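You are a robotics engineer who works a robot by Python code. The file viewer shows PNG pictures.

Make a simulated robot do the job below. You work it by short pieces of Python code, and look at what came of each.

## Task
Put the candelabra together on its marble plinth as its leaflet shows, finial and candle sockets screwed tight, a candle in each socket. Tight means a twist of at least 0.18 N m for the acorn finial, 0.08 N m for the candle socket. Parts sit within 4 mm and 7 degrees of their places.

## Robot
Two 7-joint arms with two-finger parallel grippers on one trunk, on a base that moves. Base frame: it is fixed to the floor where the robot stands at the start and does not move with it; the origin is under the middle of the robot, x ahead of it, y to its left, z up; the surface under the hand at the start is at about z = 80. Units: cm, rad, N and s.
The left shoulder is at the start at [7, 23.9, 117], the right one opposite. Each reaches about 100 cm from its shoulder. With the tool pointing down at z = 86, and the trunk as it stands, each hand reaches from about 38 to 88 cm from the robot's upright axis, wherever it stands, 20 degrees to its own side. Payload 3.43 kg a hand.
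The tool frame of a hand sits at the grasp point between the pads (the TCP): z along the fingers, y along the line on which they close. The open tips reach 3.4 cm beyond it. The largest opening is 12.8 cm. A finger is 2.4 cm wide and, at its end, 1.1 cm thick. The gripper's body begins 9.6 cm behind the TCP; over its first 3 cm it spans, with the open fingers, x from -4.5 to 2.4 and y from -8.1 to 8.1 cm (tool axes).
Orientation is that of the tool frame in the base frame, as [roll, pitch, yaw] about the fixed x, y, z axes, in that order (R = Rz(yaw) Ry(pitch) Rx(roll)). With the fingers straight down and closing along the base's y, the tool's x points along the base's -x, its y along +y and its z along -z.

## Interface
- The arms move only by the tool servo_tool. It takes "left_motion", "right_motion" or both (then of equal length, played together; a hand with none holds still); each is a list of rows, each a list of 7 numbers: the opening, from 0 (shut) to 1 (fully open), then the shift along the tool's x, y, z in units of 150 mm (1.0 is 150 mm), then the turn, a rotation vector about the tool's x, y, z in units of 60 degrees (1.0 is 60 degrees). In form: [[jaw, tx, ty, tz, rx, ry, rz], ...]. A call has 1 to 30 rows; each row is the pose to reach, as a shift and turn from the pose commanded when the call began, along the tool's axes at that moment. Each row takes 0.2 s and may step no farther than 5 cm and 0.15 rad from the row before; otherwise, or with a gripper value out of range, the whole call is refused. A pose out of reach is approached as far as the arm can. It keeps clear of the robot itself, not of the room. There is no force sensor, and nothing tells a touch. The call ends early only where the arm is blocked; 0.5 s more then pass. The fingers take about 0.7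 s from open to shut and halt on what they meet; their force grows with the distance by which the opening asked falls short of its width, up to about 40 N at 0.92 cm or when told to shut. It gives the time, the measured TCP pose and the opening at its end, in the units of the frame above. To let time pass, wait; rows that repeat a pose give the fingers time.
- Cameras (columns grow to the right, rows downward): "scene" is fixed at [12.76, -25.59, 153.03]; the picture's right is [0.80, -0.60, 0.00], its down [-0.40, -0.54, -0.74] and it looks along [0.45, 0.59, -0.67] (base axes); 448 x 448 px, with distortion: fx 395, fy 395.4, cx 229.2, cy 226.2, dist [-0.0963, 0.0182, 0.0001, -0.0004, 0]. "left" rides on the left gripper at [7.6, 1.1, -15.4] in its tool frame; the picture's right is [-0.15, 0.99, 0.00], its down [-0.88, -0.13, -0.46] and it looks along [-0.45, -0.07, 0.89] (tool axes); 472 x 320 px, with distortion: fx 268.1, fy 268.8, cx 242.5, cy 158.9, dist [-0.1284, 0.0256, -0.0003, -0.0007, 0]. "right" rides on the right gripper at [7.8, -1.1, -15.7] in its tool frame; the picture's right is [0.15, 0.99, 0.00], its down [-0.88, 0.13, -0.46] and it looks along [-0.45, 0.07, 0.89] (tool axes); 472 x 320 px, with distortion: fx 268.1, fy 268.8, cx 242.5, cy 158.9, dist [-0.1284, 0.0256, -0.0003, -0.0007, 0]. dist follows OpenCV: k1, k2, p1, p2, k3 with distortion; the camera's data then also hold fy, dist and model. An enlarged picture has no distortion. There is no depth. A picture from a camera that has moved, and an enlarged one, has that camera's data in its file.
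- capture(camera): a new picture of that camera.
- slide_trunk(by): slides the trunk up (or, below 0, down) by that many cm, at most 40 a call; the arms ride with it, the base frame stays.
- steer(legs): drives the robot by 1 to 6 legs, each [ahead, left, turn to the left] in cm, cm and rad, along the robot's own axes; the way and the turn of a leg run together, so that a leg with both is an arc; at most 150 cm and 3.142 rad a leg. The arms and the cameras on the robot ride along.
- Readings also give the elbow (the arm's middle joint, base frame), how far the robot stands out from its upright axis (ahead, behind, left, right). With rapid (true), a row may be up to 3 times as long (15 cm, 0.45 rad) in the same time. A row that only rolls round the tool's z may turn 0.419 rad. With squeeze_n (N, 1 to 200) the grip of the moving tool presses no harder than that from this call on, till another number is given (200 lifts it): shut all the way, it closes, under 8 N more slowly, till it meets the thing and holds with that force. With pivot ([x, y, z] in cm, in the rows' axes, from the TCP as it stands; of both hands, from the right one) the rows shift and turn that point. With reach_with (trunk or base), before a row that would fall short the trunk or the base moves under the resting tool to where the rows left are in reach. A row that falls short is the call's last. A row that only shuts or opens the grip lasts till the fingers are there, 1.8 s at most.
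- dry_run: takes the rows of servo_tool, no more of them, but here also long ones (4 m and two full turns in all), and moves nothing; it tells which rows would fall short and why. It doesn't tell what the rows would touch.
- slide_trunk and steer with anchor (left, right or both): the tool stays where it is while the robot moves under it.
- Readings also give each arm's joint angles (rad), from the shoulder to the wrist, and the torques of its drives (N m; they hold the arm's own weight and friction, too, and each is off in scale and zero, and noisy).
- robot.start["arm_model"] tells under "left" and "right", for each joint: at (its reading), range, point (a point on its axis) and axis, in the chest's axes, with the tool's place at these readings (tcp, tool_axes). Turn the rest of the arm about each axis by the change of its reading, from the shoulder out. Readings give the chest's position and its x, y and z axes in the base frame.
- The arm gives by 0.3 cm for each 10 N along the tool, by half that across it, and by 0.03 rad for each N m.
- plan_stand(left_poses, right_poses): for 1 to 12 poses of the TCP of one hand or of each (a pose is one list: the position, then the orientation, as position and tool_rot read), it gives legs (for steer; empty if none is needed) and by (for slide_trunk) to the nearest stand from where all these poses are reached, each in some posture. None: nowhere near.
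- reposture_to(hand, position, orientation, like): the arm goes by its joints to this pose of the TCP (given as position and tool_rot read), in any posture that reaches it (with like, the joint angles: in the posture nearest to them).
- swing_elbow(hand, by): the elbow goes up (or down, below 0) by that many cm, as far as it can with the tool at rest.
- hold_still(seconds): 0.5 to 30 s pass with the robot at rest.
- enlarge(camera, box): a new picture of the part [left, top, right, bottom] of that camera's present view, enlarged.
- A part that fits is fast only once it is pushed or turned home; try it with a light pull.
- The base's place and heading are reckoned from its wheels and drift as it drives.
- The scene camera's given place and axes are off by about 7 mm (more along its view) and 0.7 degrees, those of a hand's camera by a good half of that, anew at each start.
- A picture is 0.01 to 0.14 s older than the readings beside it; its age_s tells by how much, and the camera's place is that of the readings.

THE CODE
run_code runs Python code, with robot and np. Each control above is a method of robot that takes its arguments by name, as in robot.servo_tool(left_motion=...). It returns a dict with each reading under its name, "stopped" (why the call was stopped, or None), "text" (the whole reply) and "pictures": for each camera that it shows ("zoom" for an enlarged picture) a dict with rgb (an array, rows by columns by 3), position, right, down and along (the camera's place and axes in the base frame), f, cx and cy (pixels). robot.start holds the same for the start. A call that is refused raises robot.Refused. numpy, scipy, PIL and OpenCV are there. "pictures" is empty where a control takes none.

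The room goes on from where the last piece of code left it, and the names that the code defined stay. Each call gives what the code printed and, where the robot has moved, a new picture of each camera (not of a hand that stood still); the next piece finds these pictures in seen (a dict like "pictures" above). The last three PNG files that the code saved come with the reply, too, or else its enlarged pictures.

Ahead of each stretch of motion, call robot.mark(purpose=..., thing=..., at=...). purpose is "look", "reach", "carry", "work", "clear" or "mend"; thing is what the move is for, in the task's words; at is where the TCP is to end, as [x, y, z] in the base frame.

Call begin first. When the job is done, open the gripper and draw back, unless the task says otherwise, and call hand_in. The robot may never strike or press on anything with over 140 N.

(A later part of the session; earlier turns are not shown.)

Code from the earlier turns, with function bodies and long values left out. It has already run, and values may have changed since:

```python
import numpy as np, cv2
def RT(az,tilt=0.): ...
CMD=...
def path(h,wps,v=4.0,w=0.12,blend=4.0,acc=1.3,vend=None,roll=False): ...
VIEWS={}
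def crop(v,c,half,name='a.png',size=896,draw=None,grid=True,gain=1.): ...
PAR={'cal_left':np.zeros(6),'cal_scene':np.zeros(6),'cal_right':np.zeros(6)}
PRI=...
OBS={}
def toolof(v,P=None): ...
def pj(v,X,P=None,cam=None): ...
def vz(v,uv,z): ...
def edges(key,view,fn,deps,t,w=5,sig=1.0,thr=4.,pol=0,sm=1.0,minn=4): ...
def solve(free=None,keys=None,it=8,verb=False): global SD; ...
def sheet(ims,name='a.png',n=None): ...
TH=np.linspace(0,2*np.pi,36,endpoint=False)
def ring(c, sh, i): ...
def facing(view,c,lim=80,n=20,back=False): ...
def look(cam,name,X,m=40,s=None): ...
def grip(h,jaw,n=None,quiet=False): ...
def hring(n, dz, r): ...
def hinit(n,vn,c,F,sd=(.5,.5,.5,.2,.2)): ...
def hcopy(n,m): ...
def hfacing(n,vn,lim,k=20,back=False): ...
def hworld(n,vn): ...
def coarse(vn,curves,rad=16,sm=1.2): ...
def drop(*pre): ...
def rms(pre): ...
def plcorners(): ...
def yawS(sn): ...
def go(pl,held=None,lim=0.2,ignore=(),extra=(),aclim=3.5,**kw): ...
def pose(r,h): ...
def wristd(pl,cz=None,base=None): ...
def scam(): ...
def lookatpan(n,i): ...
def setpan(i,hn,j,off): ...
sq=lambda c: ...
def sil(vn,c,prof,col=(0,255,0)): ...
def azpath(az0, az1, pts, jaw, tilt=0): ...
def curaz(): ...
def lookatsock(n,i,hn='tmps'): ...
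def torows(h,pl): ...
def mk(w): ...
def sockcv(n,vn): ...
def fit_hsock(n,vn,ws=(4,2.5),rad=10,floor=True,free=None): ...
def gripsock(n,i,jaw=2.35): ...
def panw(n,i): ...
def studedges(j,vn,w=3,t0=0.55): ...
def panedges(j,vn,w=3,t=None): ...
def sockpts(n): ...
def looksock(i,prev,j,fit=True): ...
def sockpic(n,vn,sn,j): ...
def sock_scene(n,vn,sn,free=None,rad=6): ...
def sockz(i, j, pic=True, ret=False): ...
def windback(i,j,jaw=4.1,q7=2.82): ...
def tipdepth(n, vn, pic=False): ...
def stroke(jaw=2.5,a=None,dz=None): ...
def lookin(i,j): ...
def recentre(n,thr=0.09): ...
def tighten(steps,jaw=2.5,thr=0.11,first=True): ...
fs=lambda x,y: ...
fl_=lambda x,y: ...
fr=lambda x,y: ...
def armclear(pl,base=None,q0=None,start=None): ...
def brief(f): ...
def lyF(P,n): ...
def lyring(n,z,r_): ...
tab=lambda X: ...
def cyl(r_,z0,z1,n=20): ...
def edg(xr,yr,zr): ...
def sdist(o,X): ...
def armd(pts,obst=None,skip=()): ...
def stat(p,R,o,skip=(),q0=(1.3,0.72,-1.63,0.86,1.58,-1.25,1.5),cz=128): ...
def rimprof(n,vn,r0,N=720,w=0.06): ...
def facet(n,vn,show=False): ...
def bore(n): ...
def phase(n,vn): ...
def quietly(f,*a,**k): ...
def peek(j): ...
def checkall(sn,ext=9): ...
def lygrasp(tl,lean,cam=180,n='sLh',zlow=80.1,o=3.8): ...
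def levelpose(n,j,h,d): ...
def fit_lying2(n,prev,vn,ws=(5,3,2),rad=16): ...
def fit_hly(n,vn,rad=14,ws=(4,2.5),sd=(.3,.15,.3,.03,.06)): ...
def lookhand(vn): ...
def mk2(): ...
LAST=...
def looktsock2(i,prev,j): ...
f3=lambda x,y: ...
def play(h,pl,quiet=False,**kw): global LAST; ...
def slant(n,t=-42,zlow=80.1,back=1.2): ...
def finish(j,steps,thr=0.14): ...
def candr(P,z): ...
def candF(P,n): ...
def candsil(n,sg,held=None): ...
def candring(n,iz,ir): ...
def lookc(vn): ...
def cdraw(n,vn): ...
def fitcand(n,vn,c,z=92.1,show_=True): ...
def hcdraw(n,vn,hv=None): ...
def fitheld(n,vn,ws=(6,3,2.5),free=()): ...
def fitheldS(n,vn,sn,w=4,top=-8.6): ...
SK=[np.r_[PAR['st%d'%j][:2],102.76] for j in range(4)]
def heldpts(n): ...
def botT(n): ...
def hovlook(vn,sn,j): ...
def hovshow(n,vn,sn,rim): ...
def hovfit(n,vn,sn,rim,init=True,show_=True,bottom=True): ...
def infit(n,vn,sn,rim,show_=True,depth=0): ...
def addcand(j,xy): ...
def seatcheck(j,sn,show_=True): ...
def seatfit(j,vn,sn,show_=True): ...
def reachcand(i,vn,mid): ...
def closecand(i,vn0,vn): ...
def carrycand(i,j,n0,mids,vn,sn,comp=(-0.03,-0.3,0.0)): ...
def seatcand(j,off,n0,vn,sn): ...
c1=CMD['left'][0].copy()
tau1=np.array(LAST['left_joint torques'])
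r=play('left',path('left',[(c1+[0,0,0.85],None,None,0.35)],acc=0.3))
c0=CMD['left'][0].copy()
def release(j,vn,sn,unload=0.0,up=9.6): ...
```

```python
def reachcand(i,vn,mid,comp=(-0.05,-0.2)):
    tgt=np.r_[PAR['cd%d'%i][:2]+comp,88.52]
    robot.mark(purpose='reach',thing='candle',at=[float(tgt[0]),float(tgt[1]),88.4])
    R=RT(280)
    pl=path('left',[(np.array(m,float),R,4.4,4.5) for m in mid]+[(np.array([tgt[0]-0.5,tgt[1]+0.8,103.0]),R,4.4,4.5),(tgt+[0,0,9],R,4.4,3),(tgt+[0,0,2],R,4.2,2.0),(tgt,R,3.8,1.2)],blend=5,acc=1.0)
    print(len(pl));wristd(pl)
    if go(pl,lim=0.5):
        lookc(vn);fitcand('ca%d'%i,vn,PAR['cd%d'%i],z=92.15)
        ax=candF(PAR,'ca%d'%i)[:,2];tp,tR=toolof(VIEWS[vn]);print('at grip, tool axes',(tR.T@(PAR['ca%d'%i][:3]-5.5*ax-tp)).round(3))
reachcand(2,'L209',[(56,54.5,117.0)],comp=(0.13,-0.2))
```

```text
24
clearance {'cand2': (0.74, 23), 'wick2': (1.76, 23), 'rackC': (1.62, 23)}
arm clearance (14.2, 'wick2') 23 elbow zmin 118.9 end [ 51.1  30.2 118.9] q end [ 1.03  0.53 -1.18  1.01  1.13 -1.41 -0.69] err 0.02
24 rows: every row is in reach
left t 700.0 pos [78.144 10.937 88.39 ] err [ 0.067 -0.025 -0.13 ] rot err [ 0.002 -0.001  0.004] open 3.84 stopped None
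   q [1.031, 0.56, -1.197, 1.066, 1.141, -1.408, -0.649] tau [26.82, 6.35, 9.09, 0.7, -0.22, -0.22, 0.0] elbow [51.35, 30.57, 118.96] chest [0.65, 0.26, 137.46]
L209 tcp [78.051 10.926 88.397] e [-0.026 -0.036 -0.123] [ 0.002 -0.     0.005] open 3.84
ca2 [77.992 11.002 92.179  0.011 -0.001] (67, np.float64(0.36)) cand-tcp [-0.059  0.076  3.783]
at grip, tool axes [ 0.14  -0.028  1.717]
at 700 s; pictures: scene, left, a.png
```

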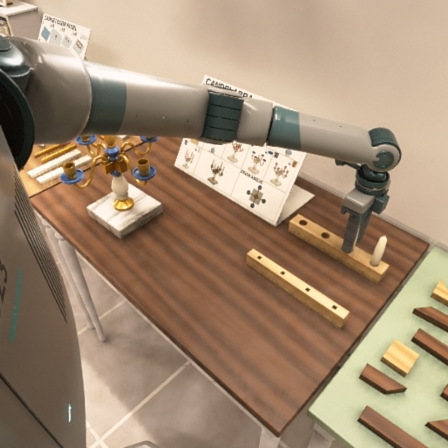

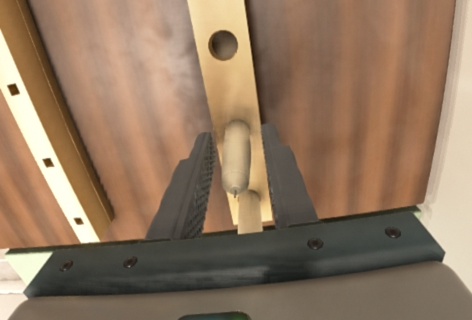

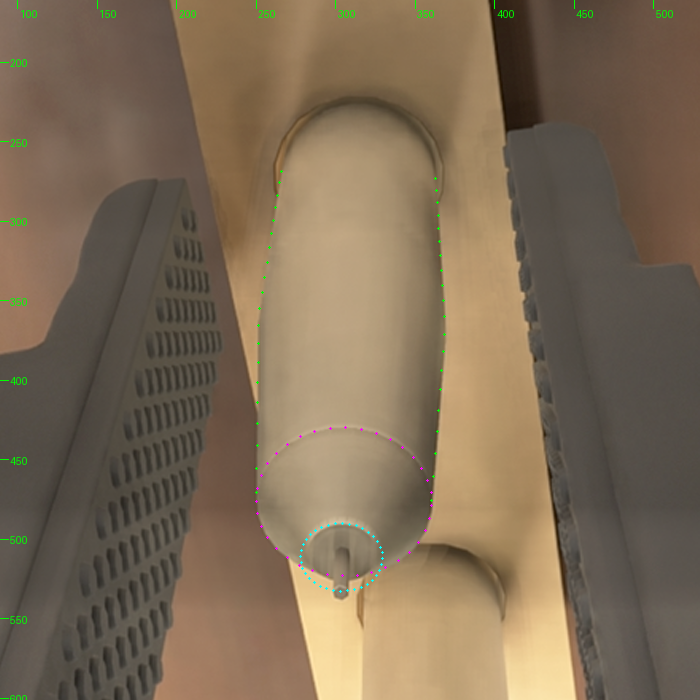

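```python
def closecand(i,vn0,vn):
    ax=candF(PAR,'ca%d'%i)[:,2];tp,tR=toolof(VIEWS[vn0]);d=tR.T@(PAR['ca%d'%i][:3]-5.5*ax-tp)
    sh=np.array([0.8*d[0] if abs(d[0])>0.22 else 0,0.9*(d[1]+0.03) if abs(d[1]+0.03)>0.07 else 0,0])
    c0,R=CMD['left'][:2];c=c0+R@sh;print('shift',R@sh)
    if abs(sh).max()>0:play('left',[(c,R,3.2),(c,R,2.6)]+[(c,R,1.45)]*3)
    else:grip('left',1.45)
    lookc(vn);tp,tR=toolof(VIEWS[vn]);n='hc'+vn[1:]
    hinit(n,vn,np.r_[tp[:2],PAR['ca%d'%i][2]-0.03],np.eye(3),sd=(.3,.1,.1,.002,.002));PAR[n][:2]=[0.05,-0.03]
    sh=coarse(vn,[(hring(n,('candS',3),('candS',2)),TH)],18);z=(hworld(n,vn)[0][2]-0.876)
    X=vz(vn,pj(vn,hworld(n,vn)[0]+[0,0,-0.876])[0]+sh,z);PAR[n][:2]=(tR.T@(X-tp))[:2];PRI[n]=(PAR[n].copy(),PRI[n][1])
    for w in (4,3):
        edges(n+'_sh',vn,hring(n,('candS',3),('candS',2)),[n,'candS'],hfacing(n,vn,100,20,back=True),w=w)
        edges(n+'_sf',vn,hring(n,('candS',3),('candS',2)),[n,'candS'],hfacing(n,vn,70,14),w=w)
        solve([n],[k for k in OBS if k[0].startswith(n+'_')])
    print(n,PAR[n].round(3),rms(n+'_'),'bottom',(R@botT(n)).round(3))
    return 1.85<LAST['left_opening']<2.0 and abs(PAR[n][0])<0.4 and rms(n+'_')[1]<1
ok=closecand(2,'L209','L210')
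if ok: res=carrycand(2,2,'hc210',[(60,32,112.5),(44,46,114.0)],'L211','S211',comp=(-0.05,-0.25,0.0))
```

```text
shift [0. 0. 0.]
left t 700.6 pos [78.103 10.976 88.39 ] err [ 0.026  0.015 -0.13 ] rot err [ 0.002 -0.     0.004] open 1.91 stopped None
   q [1.03, 0.56, -1.197, 1.068, 1.141, -1.41, -0.649] tau [26.57, 6.81, 8.81, 0.61, -0.31, -0.29, -0.05] elbow [51.49, 30.73, 119.13] chest [0.65, 0.26, 137.46]
L210 tcp [78.009 10.968 88.4  ] e [-0.068  0.006 -0.12 ] [0.003 0.001 0.005] open 1.91
hc210 [ 0.1   -0.054 -3.785  0.     0.   ] (34, np.float64(0.58)) bottom [-0.06   0.062 -7.263]
32 [ 28.677  56.582 111.028]
[[ 0.     0.     0.291]
 [ 0.     0.     1.163]
 [ 0.     0.     2.344]
 [ 0.     0.     3.584]
 [ 0.     0.     5.317]
 [-0.092  0.062  7.449]
 [-0.442  0.295  9.721]
 [-1.142  0.812 12.25 ]]
clearance {'table': (1.25, 0), 'rackC': (-1.62, 0), 'sockOn2': (0.96, 31)}
arm clearance (14.7, 'candTop0') 12 elbow zmin 119.3 end [ -0.8  59.2 151. ] q end [ 1.07  2.36 -1.59  2.28  1.6  -1.06 -1.2 ] err 0.02
30 rows: every row is in reach
left t 707.8 pos [ 28.608  56.926 110.84 ] err [-0.068  0.344 -0.188] rot err [-0.002  0.004  0.003] open 1.91 stopped None
   q [1.073, 2.367, -1.592, 2.286, 1.602, -1.063, -1.199] tau [-6.9, 12.72, 8.86, -2.89, -0.36, -0.21, -0.01] elbow [-0.76, 59.52, 150.9] chest [0.31, 0.44, 137.54]
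L211 tcp [ 28.537  56.947 110.893] e [-0.14   0.365 -0.136] [-0.     0.005  0.004] open 1.91
hc211 [ 0.108 -0.039 -3.802  0.008  0.001] (61, np.float64(0.66)) [-11.048   1.02 ]
shift [-5. -2.] [ 0.121 -0.046  0.     0.     0.     0.   ]
hc211 [ 0.118 -0.037 -3.818  0.008  0.   ] noise [ 0.115 -0.009  0.09   0.    -0.    -0.   ] rim [ 28.654  56.922 102.757] (91, np.float64(0.59)) (96, np.float64(0.41))
bottom-rim [-0.087  0.18   0.997] axis [ 0.004 -0.005  1.   ]
at 708 s; pictures: scene, left, a.png
```

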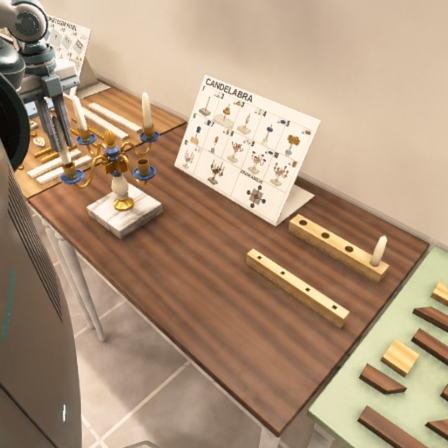

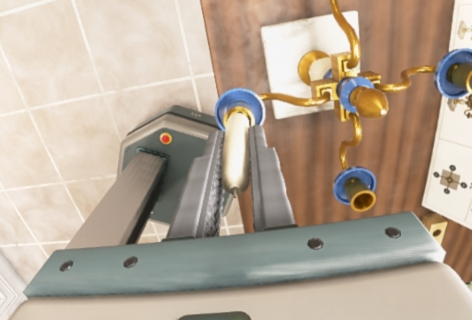

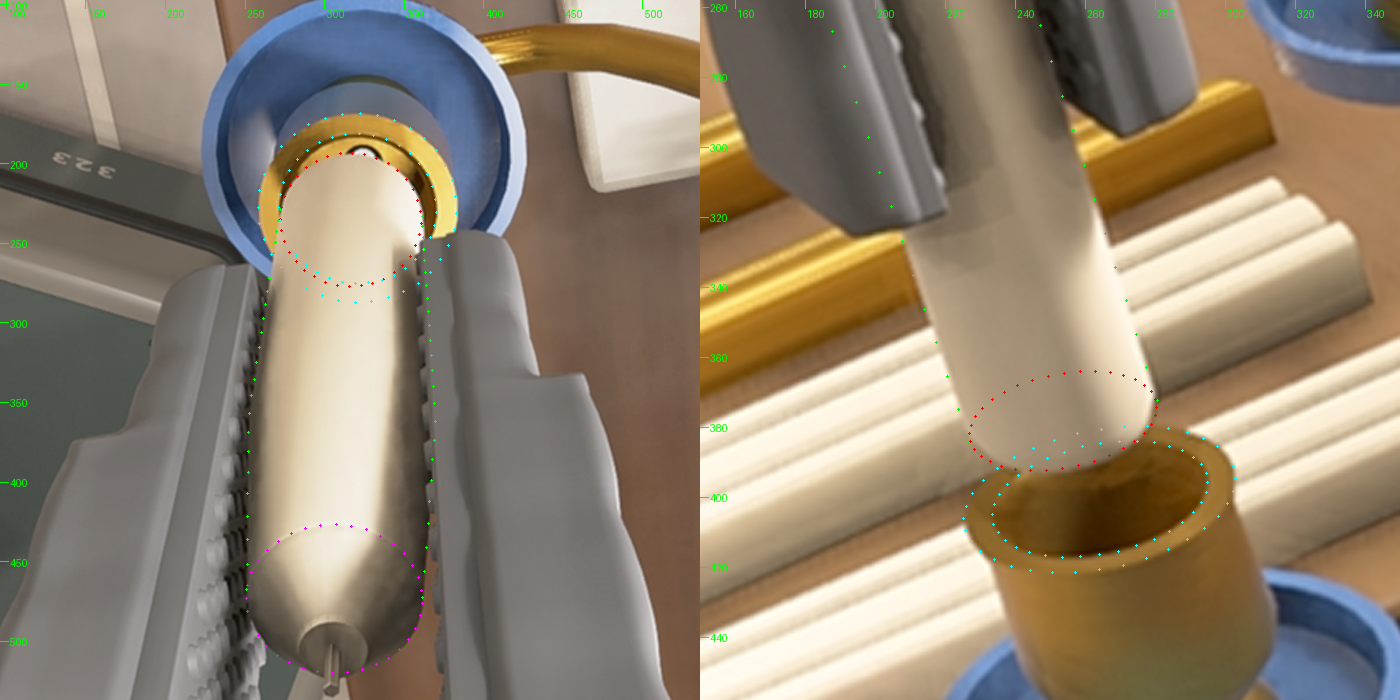

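```python
res2=seatcand(2,res[0],'hc211','L212','S212')
```

```text
left t 709.3 pos [ 28.622  56.616 109.37 ] err [-0.124  0.177 -0.061] rot err [-0.002  0.004  0.003] open 1.91 stopped None
   q [1.093, 2.344, -1.637, 2.283, 1.562, -1.047, -1.175] tau [-6.83, 12.34, 8.85, -2.53, -0.46, -0.07, 0.04] elbow [0.02, 59.86, 150.1] chest [0.32, 0.43, 137.54]
z err change 0.127
left t 710.8 pos [ 28.631  56.716 107.75 ] err [-0.115  0.277  0.169] rot err [-0.001  0.005  0.005] open 1.91 stopped None
   q [1.096, 2.32, -1.686, 2.274, 1.52, -1.012, -1.155] tau [-6.26, 11.23, 7.57, -2.64, -0.68, 0.2, 0.06] elbow [1.01, 60.33, 149.64] chest [0.28, 0.38, 137.58]
dtau [ 0.57 -1.11 -1.28 -0.11 -0.22  0.27  0.02] z err change 0.23
L212 tcp [ 28.649  56.678 107.736] e [-0.097  0.239  0.154] [-0.001  0.005  0.006] open 1.91
shift [-1.  2.]
hc212 [ 0.104 -0.039 -3.801  0.013  0.002] noise [ 0.046  0.047  0.055  0.    -0.    -0.   ] rim [ 28.557  56.935 102.692] (40, np.float64(0.62))
bottom-rim [ 0.038 -0.006 -2.147] axis [ 0.005 -0.009  1.   ]
at 711 s; pictures: scene, left, a.png
```

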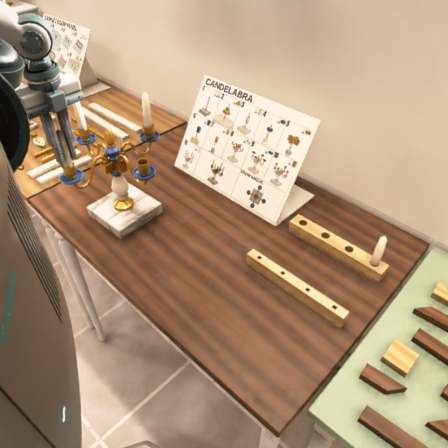

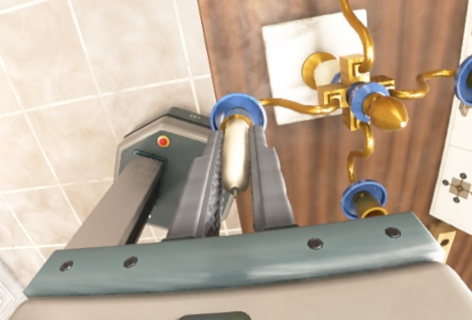

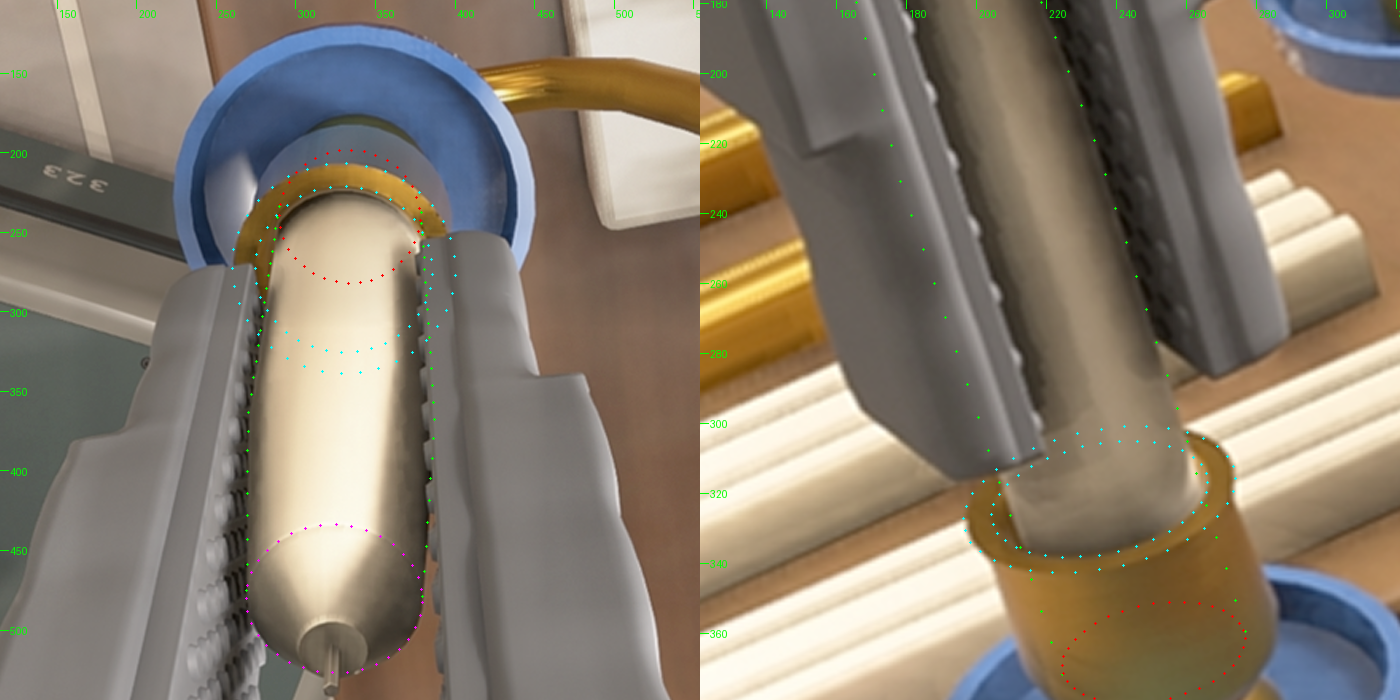

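```python
PAR['rim2']=PAR['rim2free'].copy()
release(2,'L213','S213',unload=0.0,up=9.8)
```

```text
clearance {'sockOn2': (1.71, 0), 'candOn2': (1.08, 0), 'candTop2': (1.16, 0)}
arm clearance (14.1, 'wickOn2') 0 elbow zmin 149.4 end [ -2.8  57.7 153.1] q end [ 1.05  2.42 -1.4   2.28  1.76 -1.18 -1.25] err 0.01
7 rows: every row is in reach
left t 713.7 pos [ 28.818  56.938 117.16 ] err [ 0.072  0.5   -0.221] rot err [0.001 0.007 0.004] open 4.42 stopped None
   q [1.038, 2.436, -1.401, 2.283, 1.763, -1.178, -1.264] tau [-8.43, 12.55, 9.54, -4.29, -0.25, -0.37, -0.01] elbow [-2.3, 57.88, 153.57] chest [0.28, 0.37, 137.46]
L213 tcp [ 28.765  56.838 117.184] e [ 0.019  0.399 -0.198] [0.001 0.007 0.005] open 4.42
cOn2 [ 28.442  56.939 111.845  -0.021  -0.017] rim [ 28.637  56.919 102.754] bottom-rim [-0.009 -0.209 -1.952] lean deg 1.53 (120, np.float64(0.27)) [ 0.127  0.027 -0.007  0.     0.002 -0.   ]
at 714 s; pictures: scene, left, a.png
```

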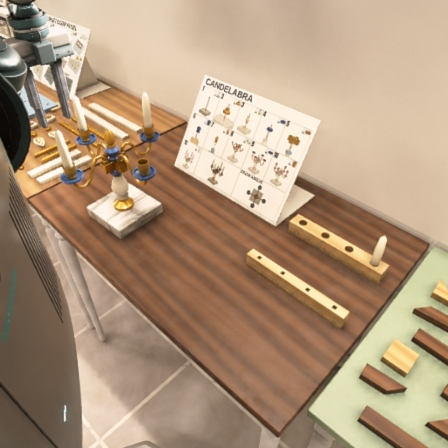

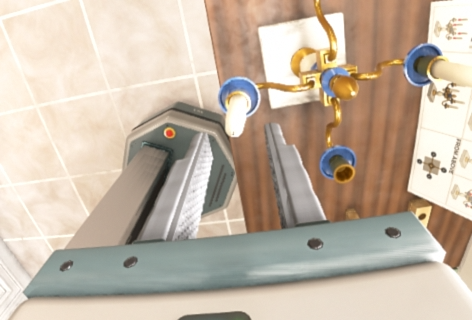

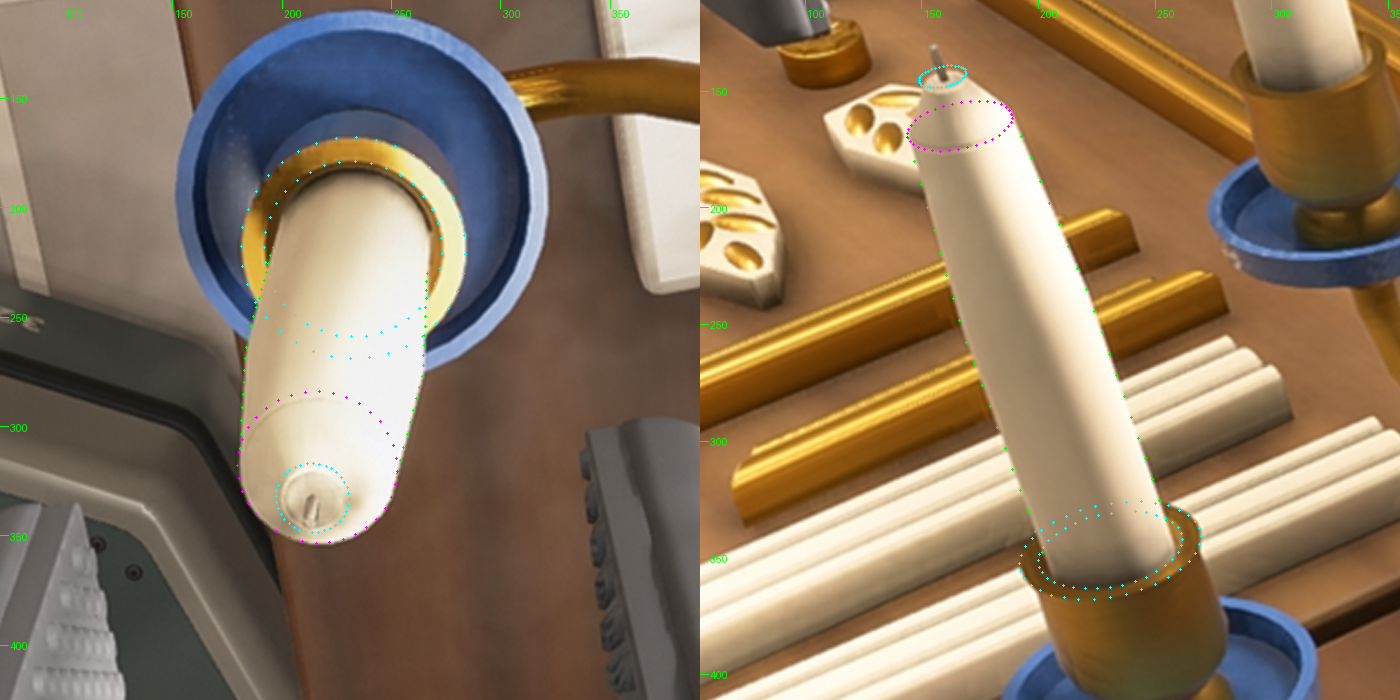

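```python
reachcand(3,'L214',[(37,49.5,117.3),(56,30,112.)],comp=(0.08,-0.15))
```

```text
27
clearance {'wickOn2': (1.8, 1), 'cand3': (0.7, 26), 'wick3': (1.72, 26), 'rackC': (1.62, 26)}
arm clearance (12.8, 'wickOn2') 11 elbow zmin 118.5 end [ 51.8  22.7 118.5] q end [ 1.05  0.36 -1.11  0.83  1.04 -1.43 -0.72] err 0.02
27 rows: every row is in reach
left t 719.8 pos [79.401  4.471 88.42 ] err [ 0.062  0.333 -0.1  ] rot err [-0.     0.008  0.002] open 3.85 stopped None
   q [1.037, 0.386, -1.096, 0.887, 1.042, -1.447, -0.691] tau [28.67, 4.68, 7.38, 1.33, -0.25, -0.36, 0.05] elbow [52.02, 23.39, 118.31] chest [0.56, 0.19, 137.57]
L214 tcp [79.313  4.396 88.376] e [-0.027  0.257 -0.144] [-0.001  0.009  0.003] open 3.85
ca3 [79.204  4.052 92.208  0.009  0.   ] (69, np.float64(0.51)) cand-tcp [-0.109 -0.344  3.832]
at grip, tool axes [-0.27  -0.144  1.67 ]
at 720 s; pictures: scene, left, a.png
```

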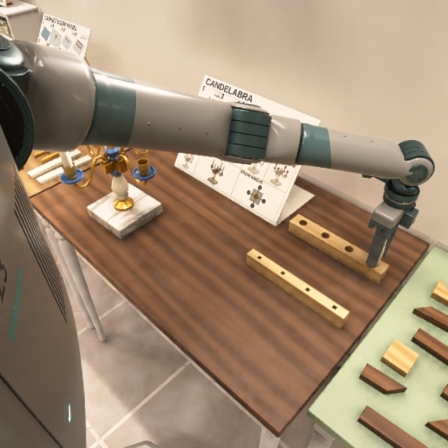

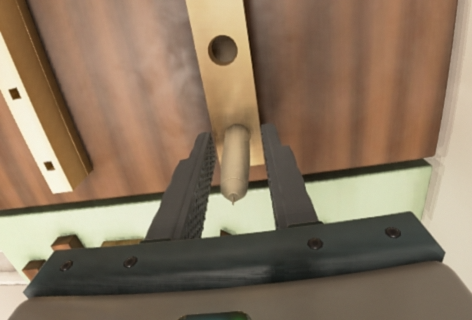

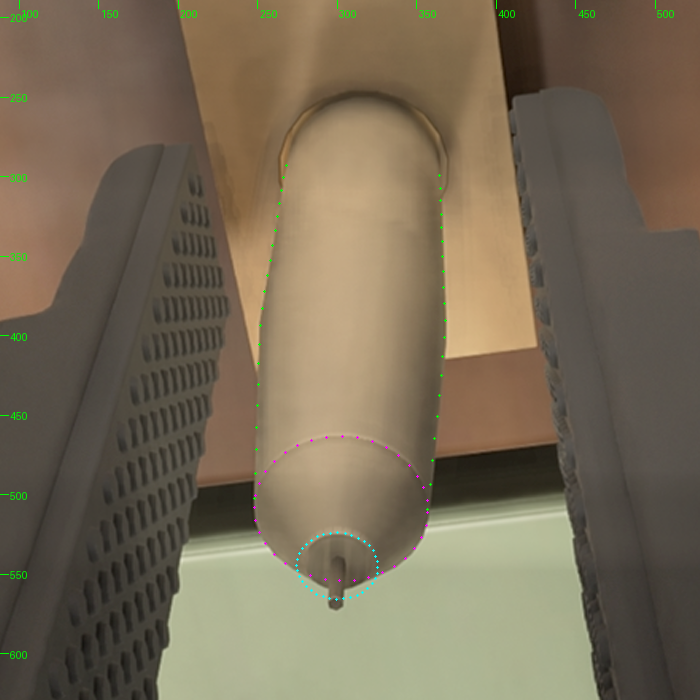

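```python
ok=closecand(3,'L214','L215')
if ok: res=carrycand(3,3,'hc215',[(60,27.5,112.5)],'L216','S216',comp=(-0.03,-0.32,0.05))
```

```text
shift [-0.064 -0.23   0.   ]
left t 721.3 pos [79.286  4.13  88.48 ] err [ 0.009  0.221 -0.04 ] rot err [-0.003  0.002  0.005] open 1.94 stopped None
   q [1.035, 0.387, -1.096, 0.901, 1.038, -1.445, -0.681] tau [28.43, 4.53, 7.66, 1.96, -0.29, -0.31, 0.02] elbow [52.2, 23.64, 118.05] chest [0.56, 0.19, 137.57]
L215 tcp [79.228  4.172 88.483] e [-0.048  0.263 -0.037] [-0.003  0.003  0.004] open 1.94
hc215 [-0.125 -0.07  -3.741 -0.     0.   ] (32, np.float64(0.34)) bottom [-0.011 -0.101 -7.307]
29 [ 43.165  47.643 111.116]
[[ 0.     0.     0.3  ]
 [ 0.     0.     1.201]
 [ 0.     0.     2.401]
 [ 0.     0.     3.679]
 [ 0.     0.     5.486]
 [-0.114  0.076  7.659]
 [-0.506  0.338 10.009]
 [-1.257  0.925 12.531]]
clearance {'table': (1.21, 0), 'rackC': (-1.66, 0), 'sockOn3': (1.0, 28)}
arm clearance (13.1, 'wickOn2') 16 elbow zmin 118.5 end [ 16.3  62.3 149. ] q end [ 0.77  1.98 -1.16  2.24  1.6  -1.13 -0.79] err 0.02
29 rows: every row is in reach
left t 727.9 pos [ 43.197  47.98  110.99 ] err [ 0.031  0.337 -0.126] rot err [-0.005  0.001  0.005] open 1.89 stopped None
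   q [0.834, 1.99, -1.194, 2.253, 1.602, -1.152, -0.794] tau [1.5, 18.25, 9.46, -2.43, -0.33, -0.32, 0.04] elbow [16.13, 62.86, 148.38] chest [0.37, 0.41, 137.57]
L216 tcp [ 43.121  47.953 110.992] e [-0.045  0.31  -0.124] [-0.005  0.001  0.004] open 1.89
hc216 [-0.046 -0.068 -3.74  -0.028  0.007] (43, np.float64(1.0)) [-11.048   1.02 ]
shift [-1.  2.] [0.023 0.051 0.    0.    0.    0.   ]
hc216 [-0.052 -0.064 -3.756 -0.006  0.009] noise [ 0.002 -0.026 -0.092 -0.    -0.001 -0.   ] rim [ 43.138  47.817 102.763] (68, np.float64(1.07)) (98, np.float64(0.49))
bottom-rim [-0.135 -0.015  0.848] axis [0.006 0.007 1.   ]
at 728 s; pictures: scene, left, a.png
```

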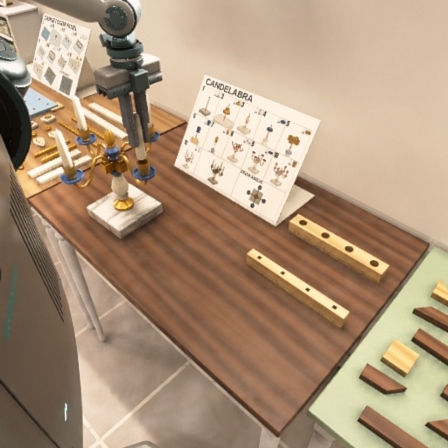

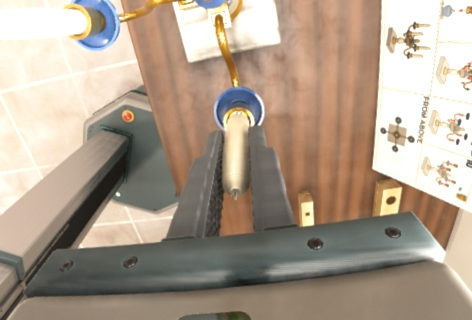

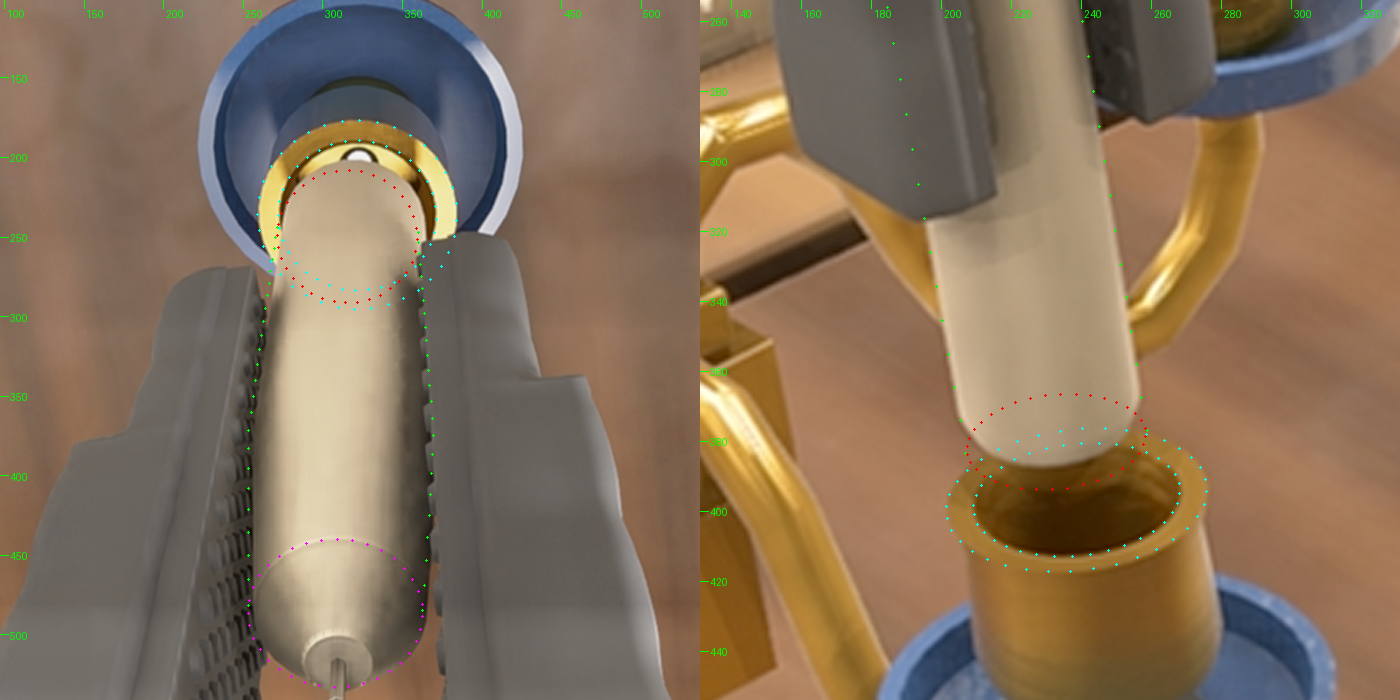

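```python
drop('hc216_')
PAR['hc216']=np.array([-0.05,-0.03,-3.8,0.015,0.0]);PRI['hc216']=(PAR['hc216'].copy(),np.array([.3,.05,.1,.03,.01]))
PAR['n_L216'][2]=0.05
res=hovfit('hc216','L216','S216','rim3')
```

```text
hc216 [-0.054 -0.039 -3.753  0.011  0.004] (52, np.float64(0.58)) [-11.048   1.02 ]
shift [0. 3.] [ 0.     0.05   0.05  -0.    -0.001 -0.   ]
hc216 [-0.032 -0.037 -3.786  0.01   0.004] noise [ 0.019  0.031  0.072 -0.    -0.001  0.   ] rim [ 43.148  47.83  102.755] (81, np.float64(0.57)) (98, np.float64(0.35))
bottom-rim [-0.047  0.226  1.049] axis [ 0.001 -0.008  1.   ]
at 728 s; pictures: a.png
```

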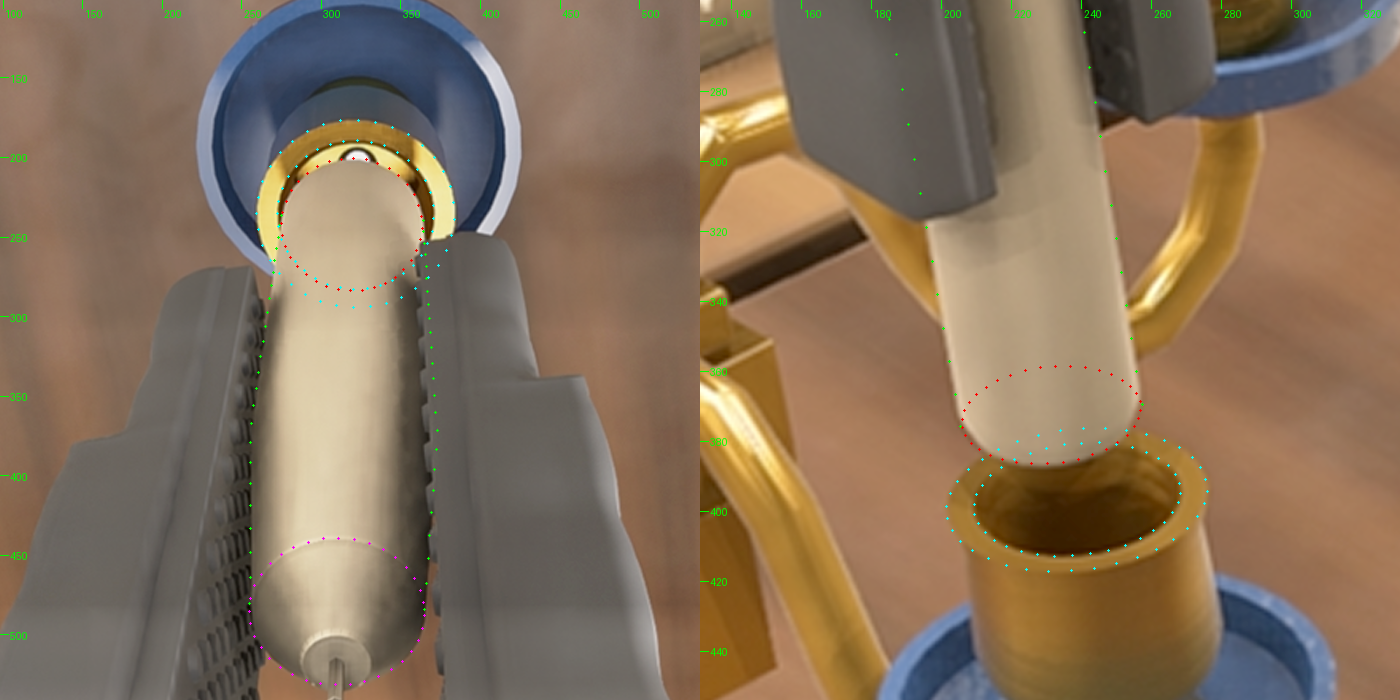

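```python
res2=seatcand(3,res[0],'hc216','L217','S217')
```

```text
left t 729.7 pos [ 43.09   47.749 109.56 ] err [-0.113  0.286  0.093] rot err [-0.006  0.001  0.003] open 1.89 stopped None
   q [0.852, 1.967, -1.25, 2.253, 1.559, -1.127, -0.773] tau [1.6, 17.24, 9.34, -2.2, -0.46, -0.63, 0.04] elbow [16.78, 62.98, 147.73] chest [0.37, 0.42, 137.74]
z err change 0.219
caught?
L217 tcp [ 43.052  47.703 109.49 ] e [-0.151  0.24   0.023] [-0.007  0.001  0.004] open 1.89
at 730 s; pictures: scene, left, 2226_zoom.png, 2228_zoom.png, 2229_zoom.png
```

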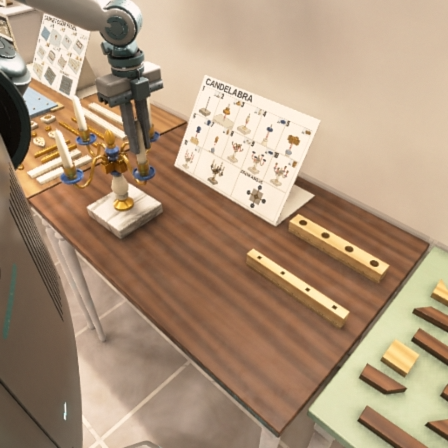

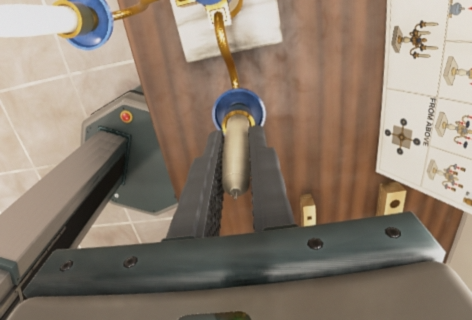

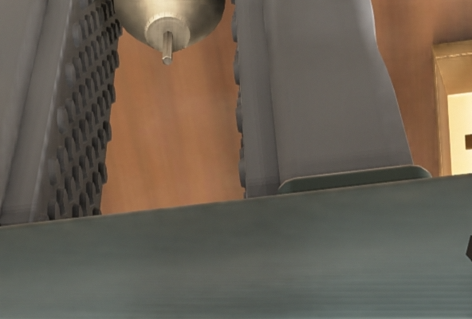

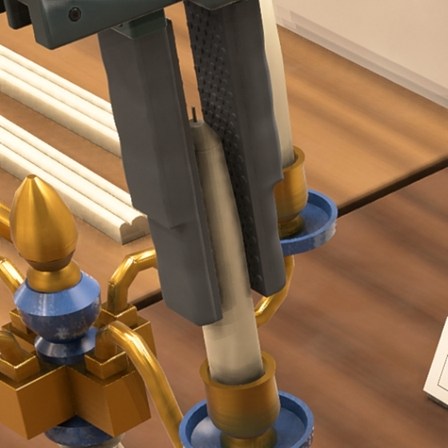

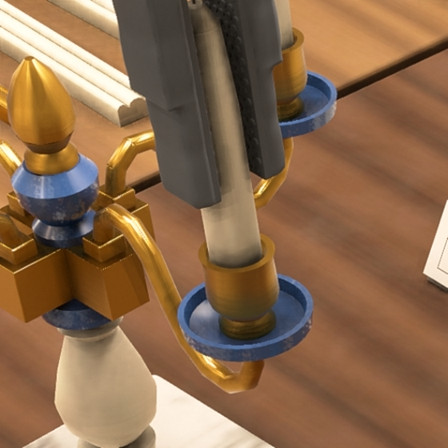

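```python
hcopy('hc217','hc216');PAR['n_L217']=PAR['n_L216'].copy();PRI['hc217']=(PAR['hc217'].copy(),np.array([.1,.05,.1,.005,.005]))
PAR['rim3free']=PAR['rim3'].copy()
off,ax=infit('hc217','L217','S217','rim3',depth=0.5)
```

```text
shift [-4.  3.]
hc217 [-0.062 -0.035 -3.743  0.012  0.006] noise [ 0.026  0.094  0.013  0.    -0.    -0.   ] rim [ 43.074  47.83  102.761] (43, np.float64(0.47))
bottom-rim [-0.053  0.017 -0.562] axis [ 0.003 -0.008  1.   ]
at 730 s; pictures: a.png
```

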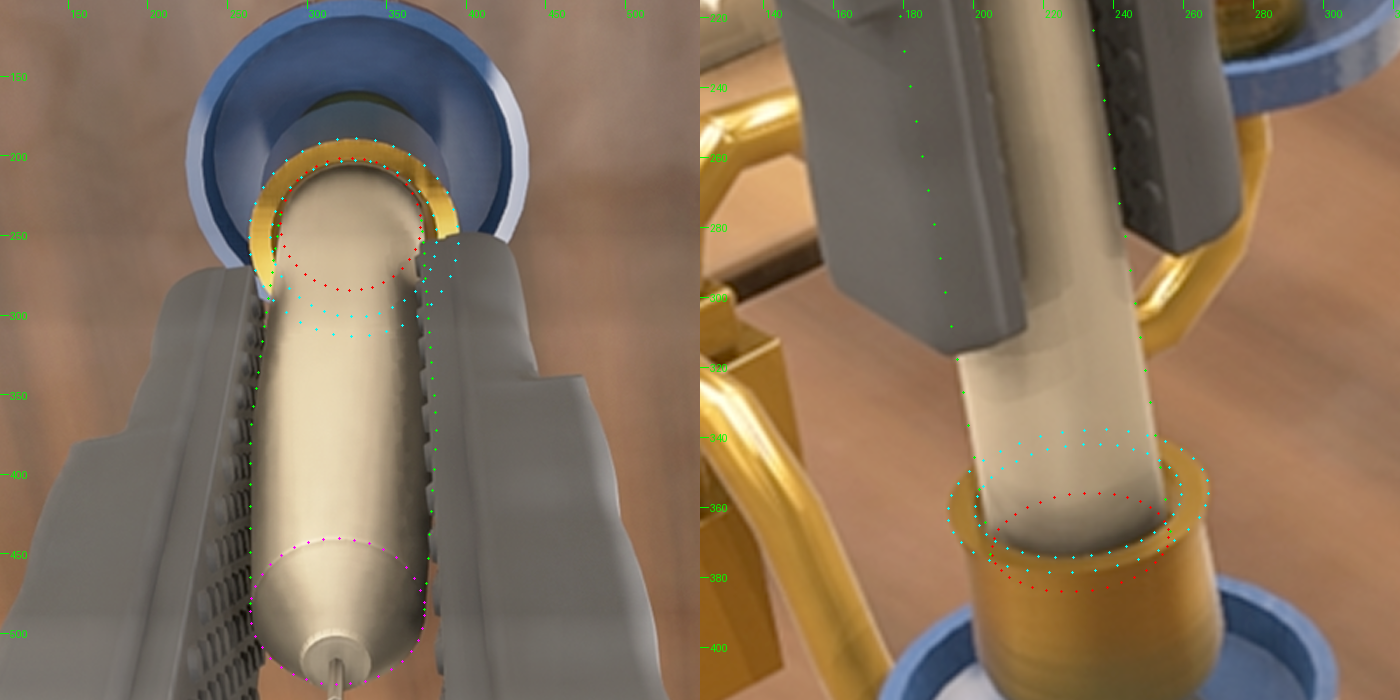

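```python
c0=CMD['left'][0].copy();tau0=np.array(LAST['left_joint torques']);e1=pose(LAST,'left')[0]-c0
robot.mark(purpose='work',thing='candle',at=[float(c0[0]),float(c0[1]),float(c0[2]-1.6)])
r=play('left',path('left',[(c0+[0.1,0,-0.5],None,None,0.4),(c0+[0.1,0,-1.3],None,None,0.5),(c0+[0.1,0,-1.92],None,None,0.3)],acc=0.3))
print('dtau',np.array(r['left_joint torques'])-tau0,'z err change',round((pose(LAST,'left')[0]-CMD['left'][0])[2]-e1[2],3))
hovlook('L218','S218',3)
hcopy('hc218','hc217');PAR['n_L218']=PAR['n_L217'].copy();PRI['hc218']=(PAR['hc218'].copy(),np.array([.1,.05,.1,.01,.005]))
PRI['rim3']=(PAR['rim3free']+[0,0,-0.05],np.array([.15,.1,.1]))
off,ax=infit('hc218','L218','S218','rim3',depth=2.1)
```

```text
left t 731.3 pos [ 43.12   47.699 107.86 ] err [-0.183  0.237  0.313] rot err [-0.005 -0.     0.004] open 1.89 stopped None
   q [0.833, 1.943, -1.279, 2.246, 1.515, -1.094, -0.75] tau [-0.02, 16.45, 7.17, -2.64, -0.33, -0.46, -0.01] elbow [17.85, 63.13, 146.94] chest [0.35, 0.24, 137.76]
dtau [-1.62 -0.79 -2.17 -0.44  0.13  0.17 -0.05] z err change 0.22
L218 tcp [ 43.117  47.621 107.769] e [-0.186  0.158  0.221] [-0.004 -0.001  0.005] open 1.89
shift [3. 1.]
hc218 [-0.076 -0.038 -3.725  0.015  0.007] noise [ 0.074  0.137  0.038  0.     0.    -0.   ] rim [ 43.189  47.829 102.723] (35, np.float64(0.43))
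bottom-rim [-0.057  0.021 -2.238] axis [ 0.003 -0.015  1.   ]
at 731 s; pictures: scene, left, a.png
```

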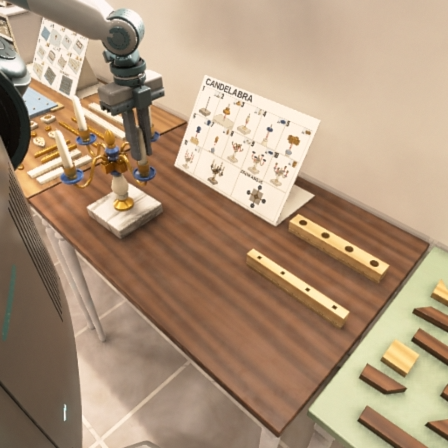

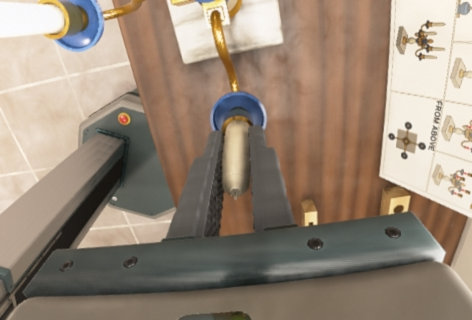

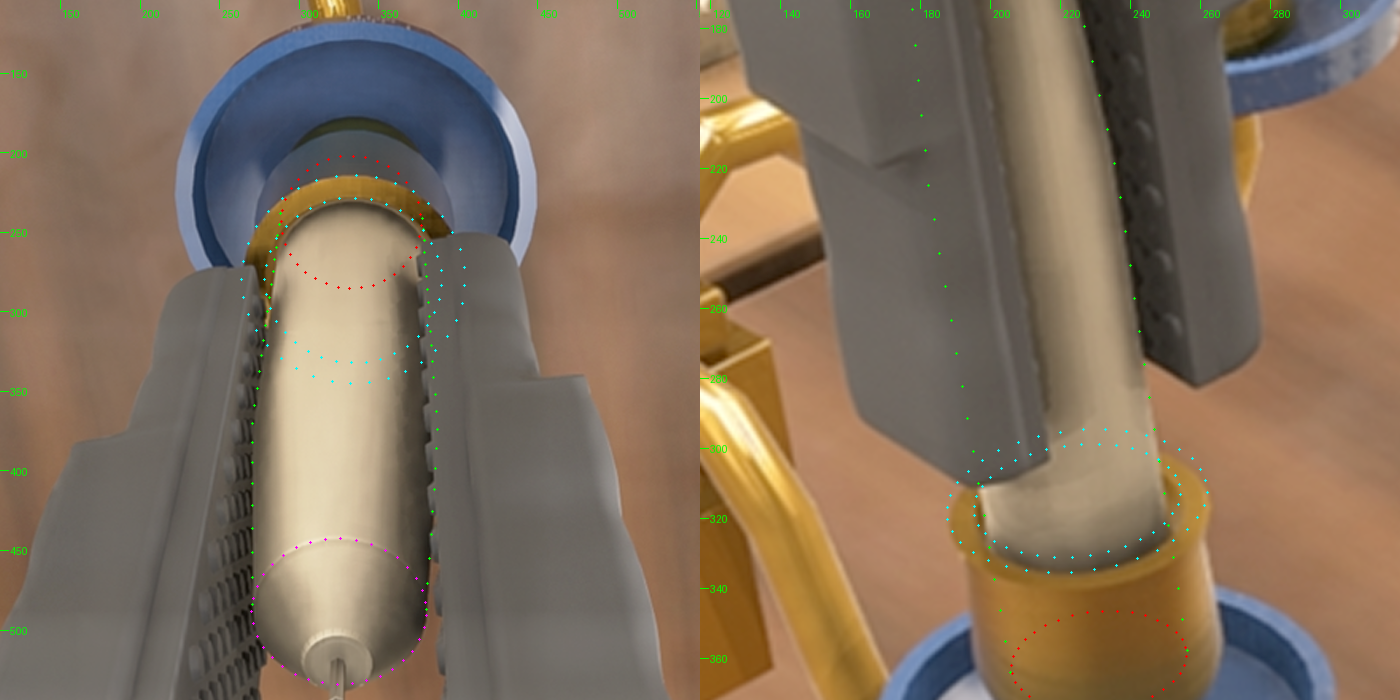

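```python
PAR['rim3']=PAR['rim3free'].copy()
release(3,'L219','S219',unload=0.0,up=10.0)
```

```text
clearance {'sockOn3': (1.65, 0), 'candOn3': (1.09, 0), 'candTop3': (1.17, 0)}
arm clearance (14.1, 'wickOn3') 0 elbow zmin 146.6 end [ 14.   62.6 148.8] q end [ 0.89  2.01 -1.05  2.24  1.72 -1.33 -0.82] err 0.02
7 rows: every row is in reach
left t 734.2 pos [ 43.27   47.681 117.59 ] err [-0.032  0.218  0.043] rot err [-0.005  0.002  0.004] open 4.42 stopped None
   q [0.892, 2.03, -1.044, 2.255, 1.735, -1.318, -0.824] tau [0.71, 16.66, 9.77, -3.49, -0.25, -0.26, 0.09] elbow [14.33, 62.66, 149.37] chest [0.33, 0.44, 137.57]
L219 tcp [ 43.324  47.638 117.601] e [0.021 0.175 0.054] [-0.004  0.003  0.006] open 4.42
cOn3 [ 43.197  47.589 111.882   0.018   0.007] rim [ 43.14   47.785 102.738] bottom-rim [-0.026  0.003 -1.902] lean deg 1.11 (131, np.float64(0.32)) [-0.006  0.04   0.127 -0.001  0.001  0.   ]
at 734 s; pictures: scene, left, a.png
```

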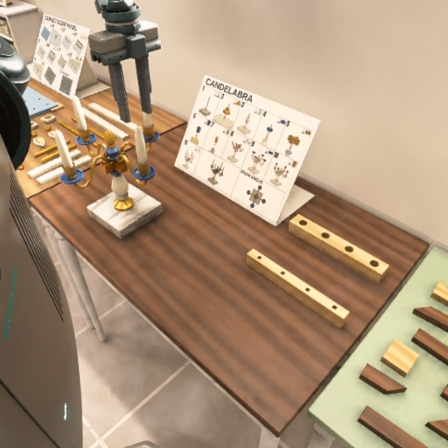

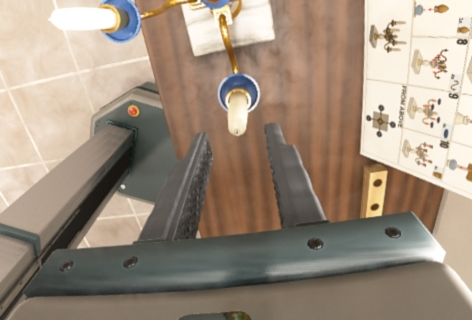

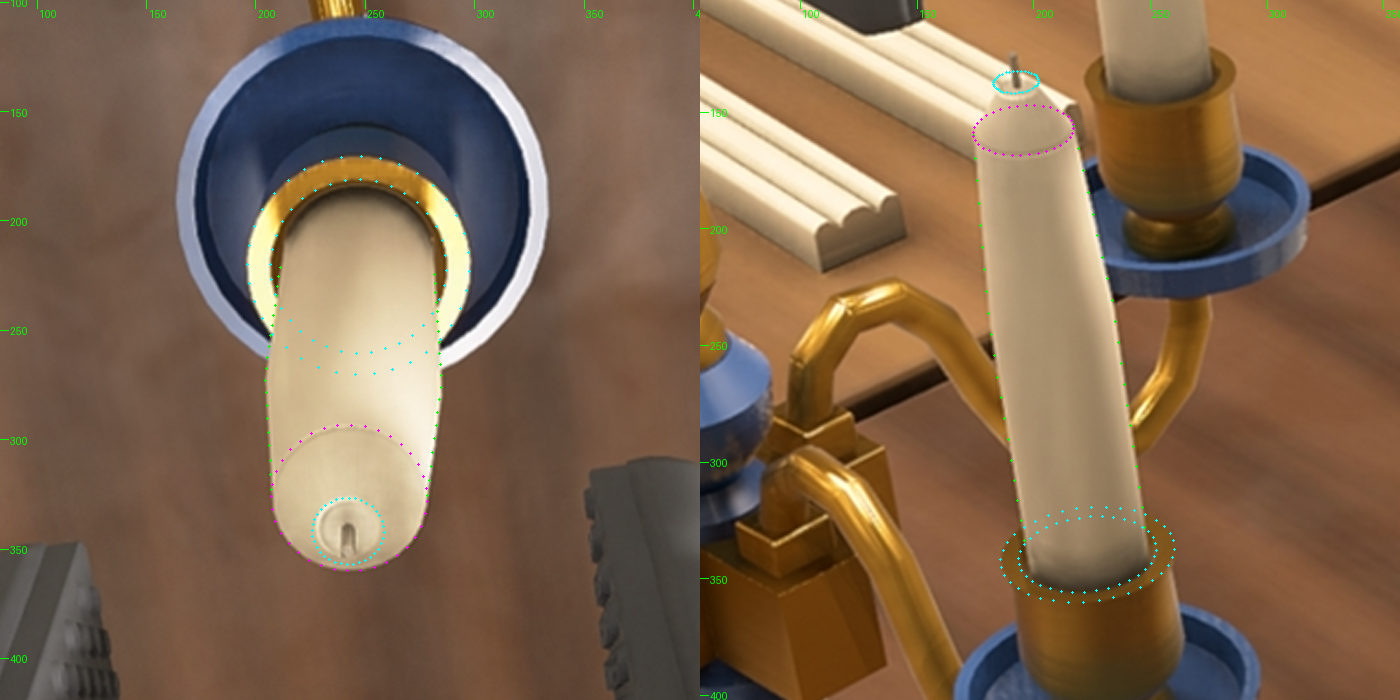

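```python
end=np.array([52.,26.,121.])
robot.mark(purpose='clear',thing='candelabra',at=[52.,26.,121.])
c0=CMD['left'][0].copy()
pl=path('left',[(c0+[1.5,-4,2.0],RT(280),7.0,3.0),(end,RT(280),12.8,4.0)],blend=4,acc=1.0)
wristd(pl)
go(pl,lim=1.0)
checkall('S220',ext=15)
cc=np.array([40.4,59.5,97.])
im=crop('S220',pj('S220',cc)[0],420,None,1100,None,gain=1.1);sheet([im],'b.png',n=1)
```

```text
clearance {}
arm clearance (13.6, 'wickOn3') 9 elbow zmin 131.6 end [ 39.6  54.7 131.6] q end [ 1.05  1.22 -0.71  2.26  1.67 -1.96 -0.13] err 0.02
10 rows: every row is in reach
left t 736.7 pos [ 52.189  26.216 121.   ] err [0.189 0.216 0.   ] rot err [ 0.001  0.007 -0.002] open 12.62 stopped None
   q [1.134, 1.26, -0.817, 2.274, 1.693, -1.911, -0.124] tau [14.16, 9.44, 9.45, -2.9, -0.22, -0.18, 0.0] elbow [39.76, 55.23, 133.0] chest [0.47, 0.33, 137.63]
plinth shift px [[-0.0, 0.10000000149011612], [-0.20000000298023224, 0.20000000298023224], [-0.6000000238418579, -0.4000000059604645]]
at 737 s; pictures: scene, left, a.png, b.png
```

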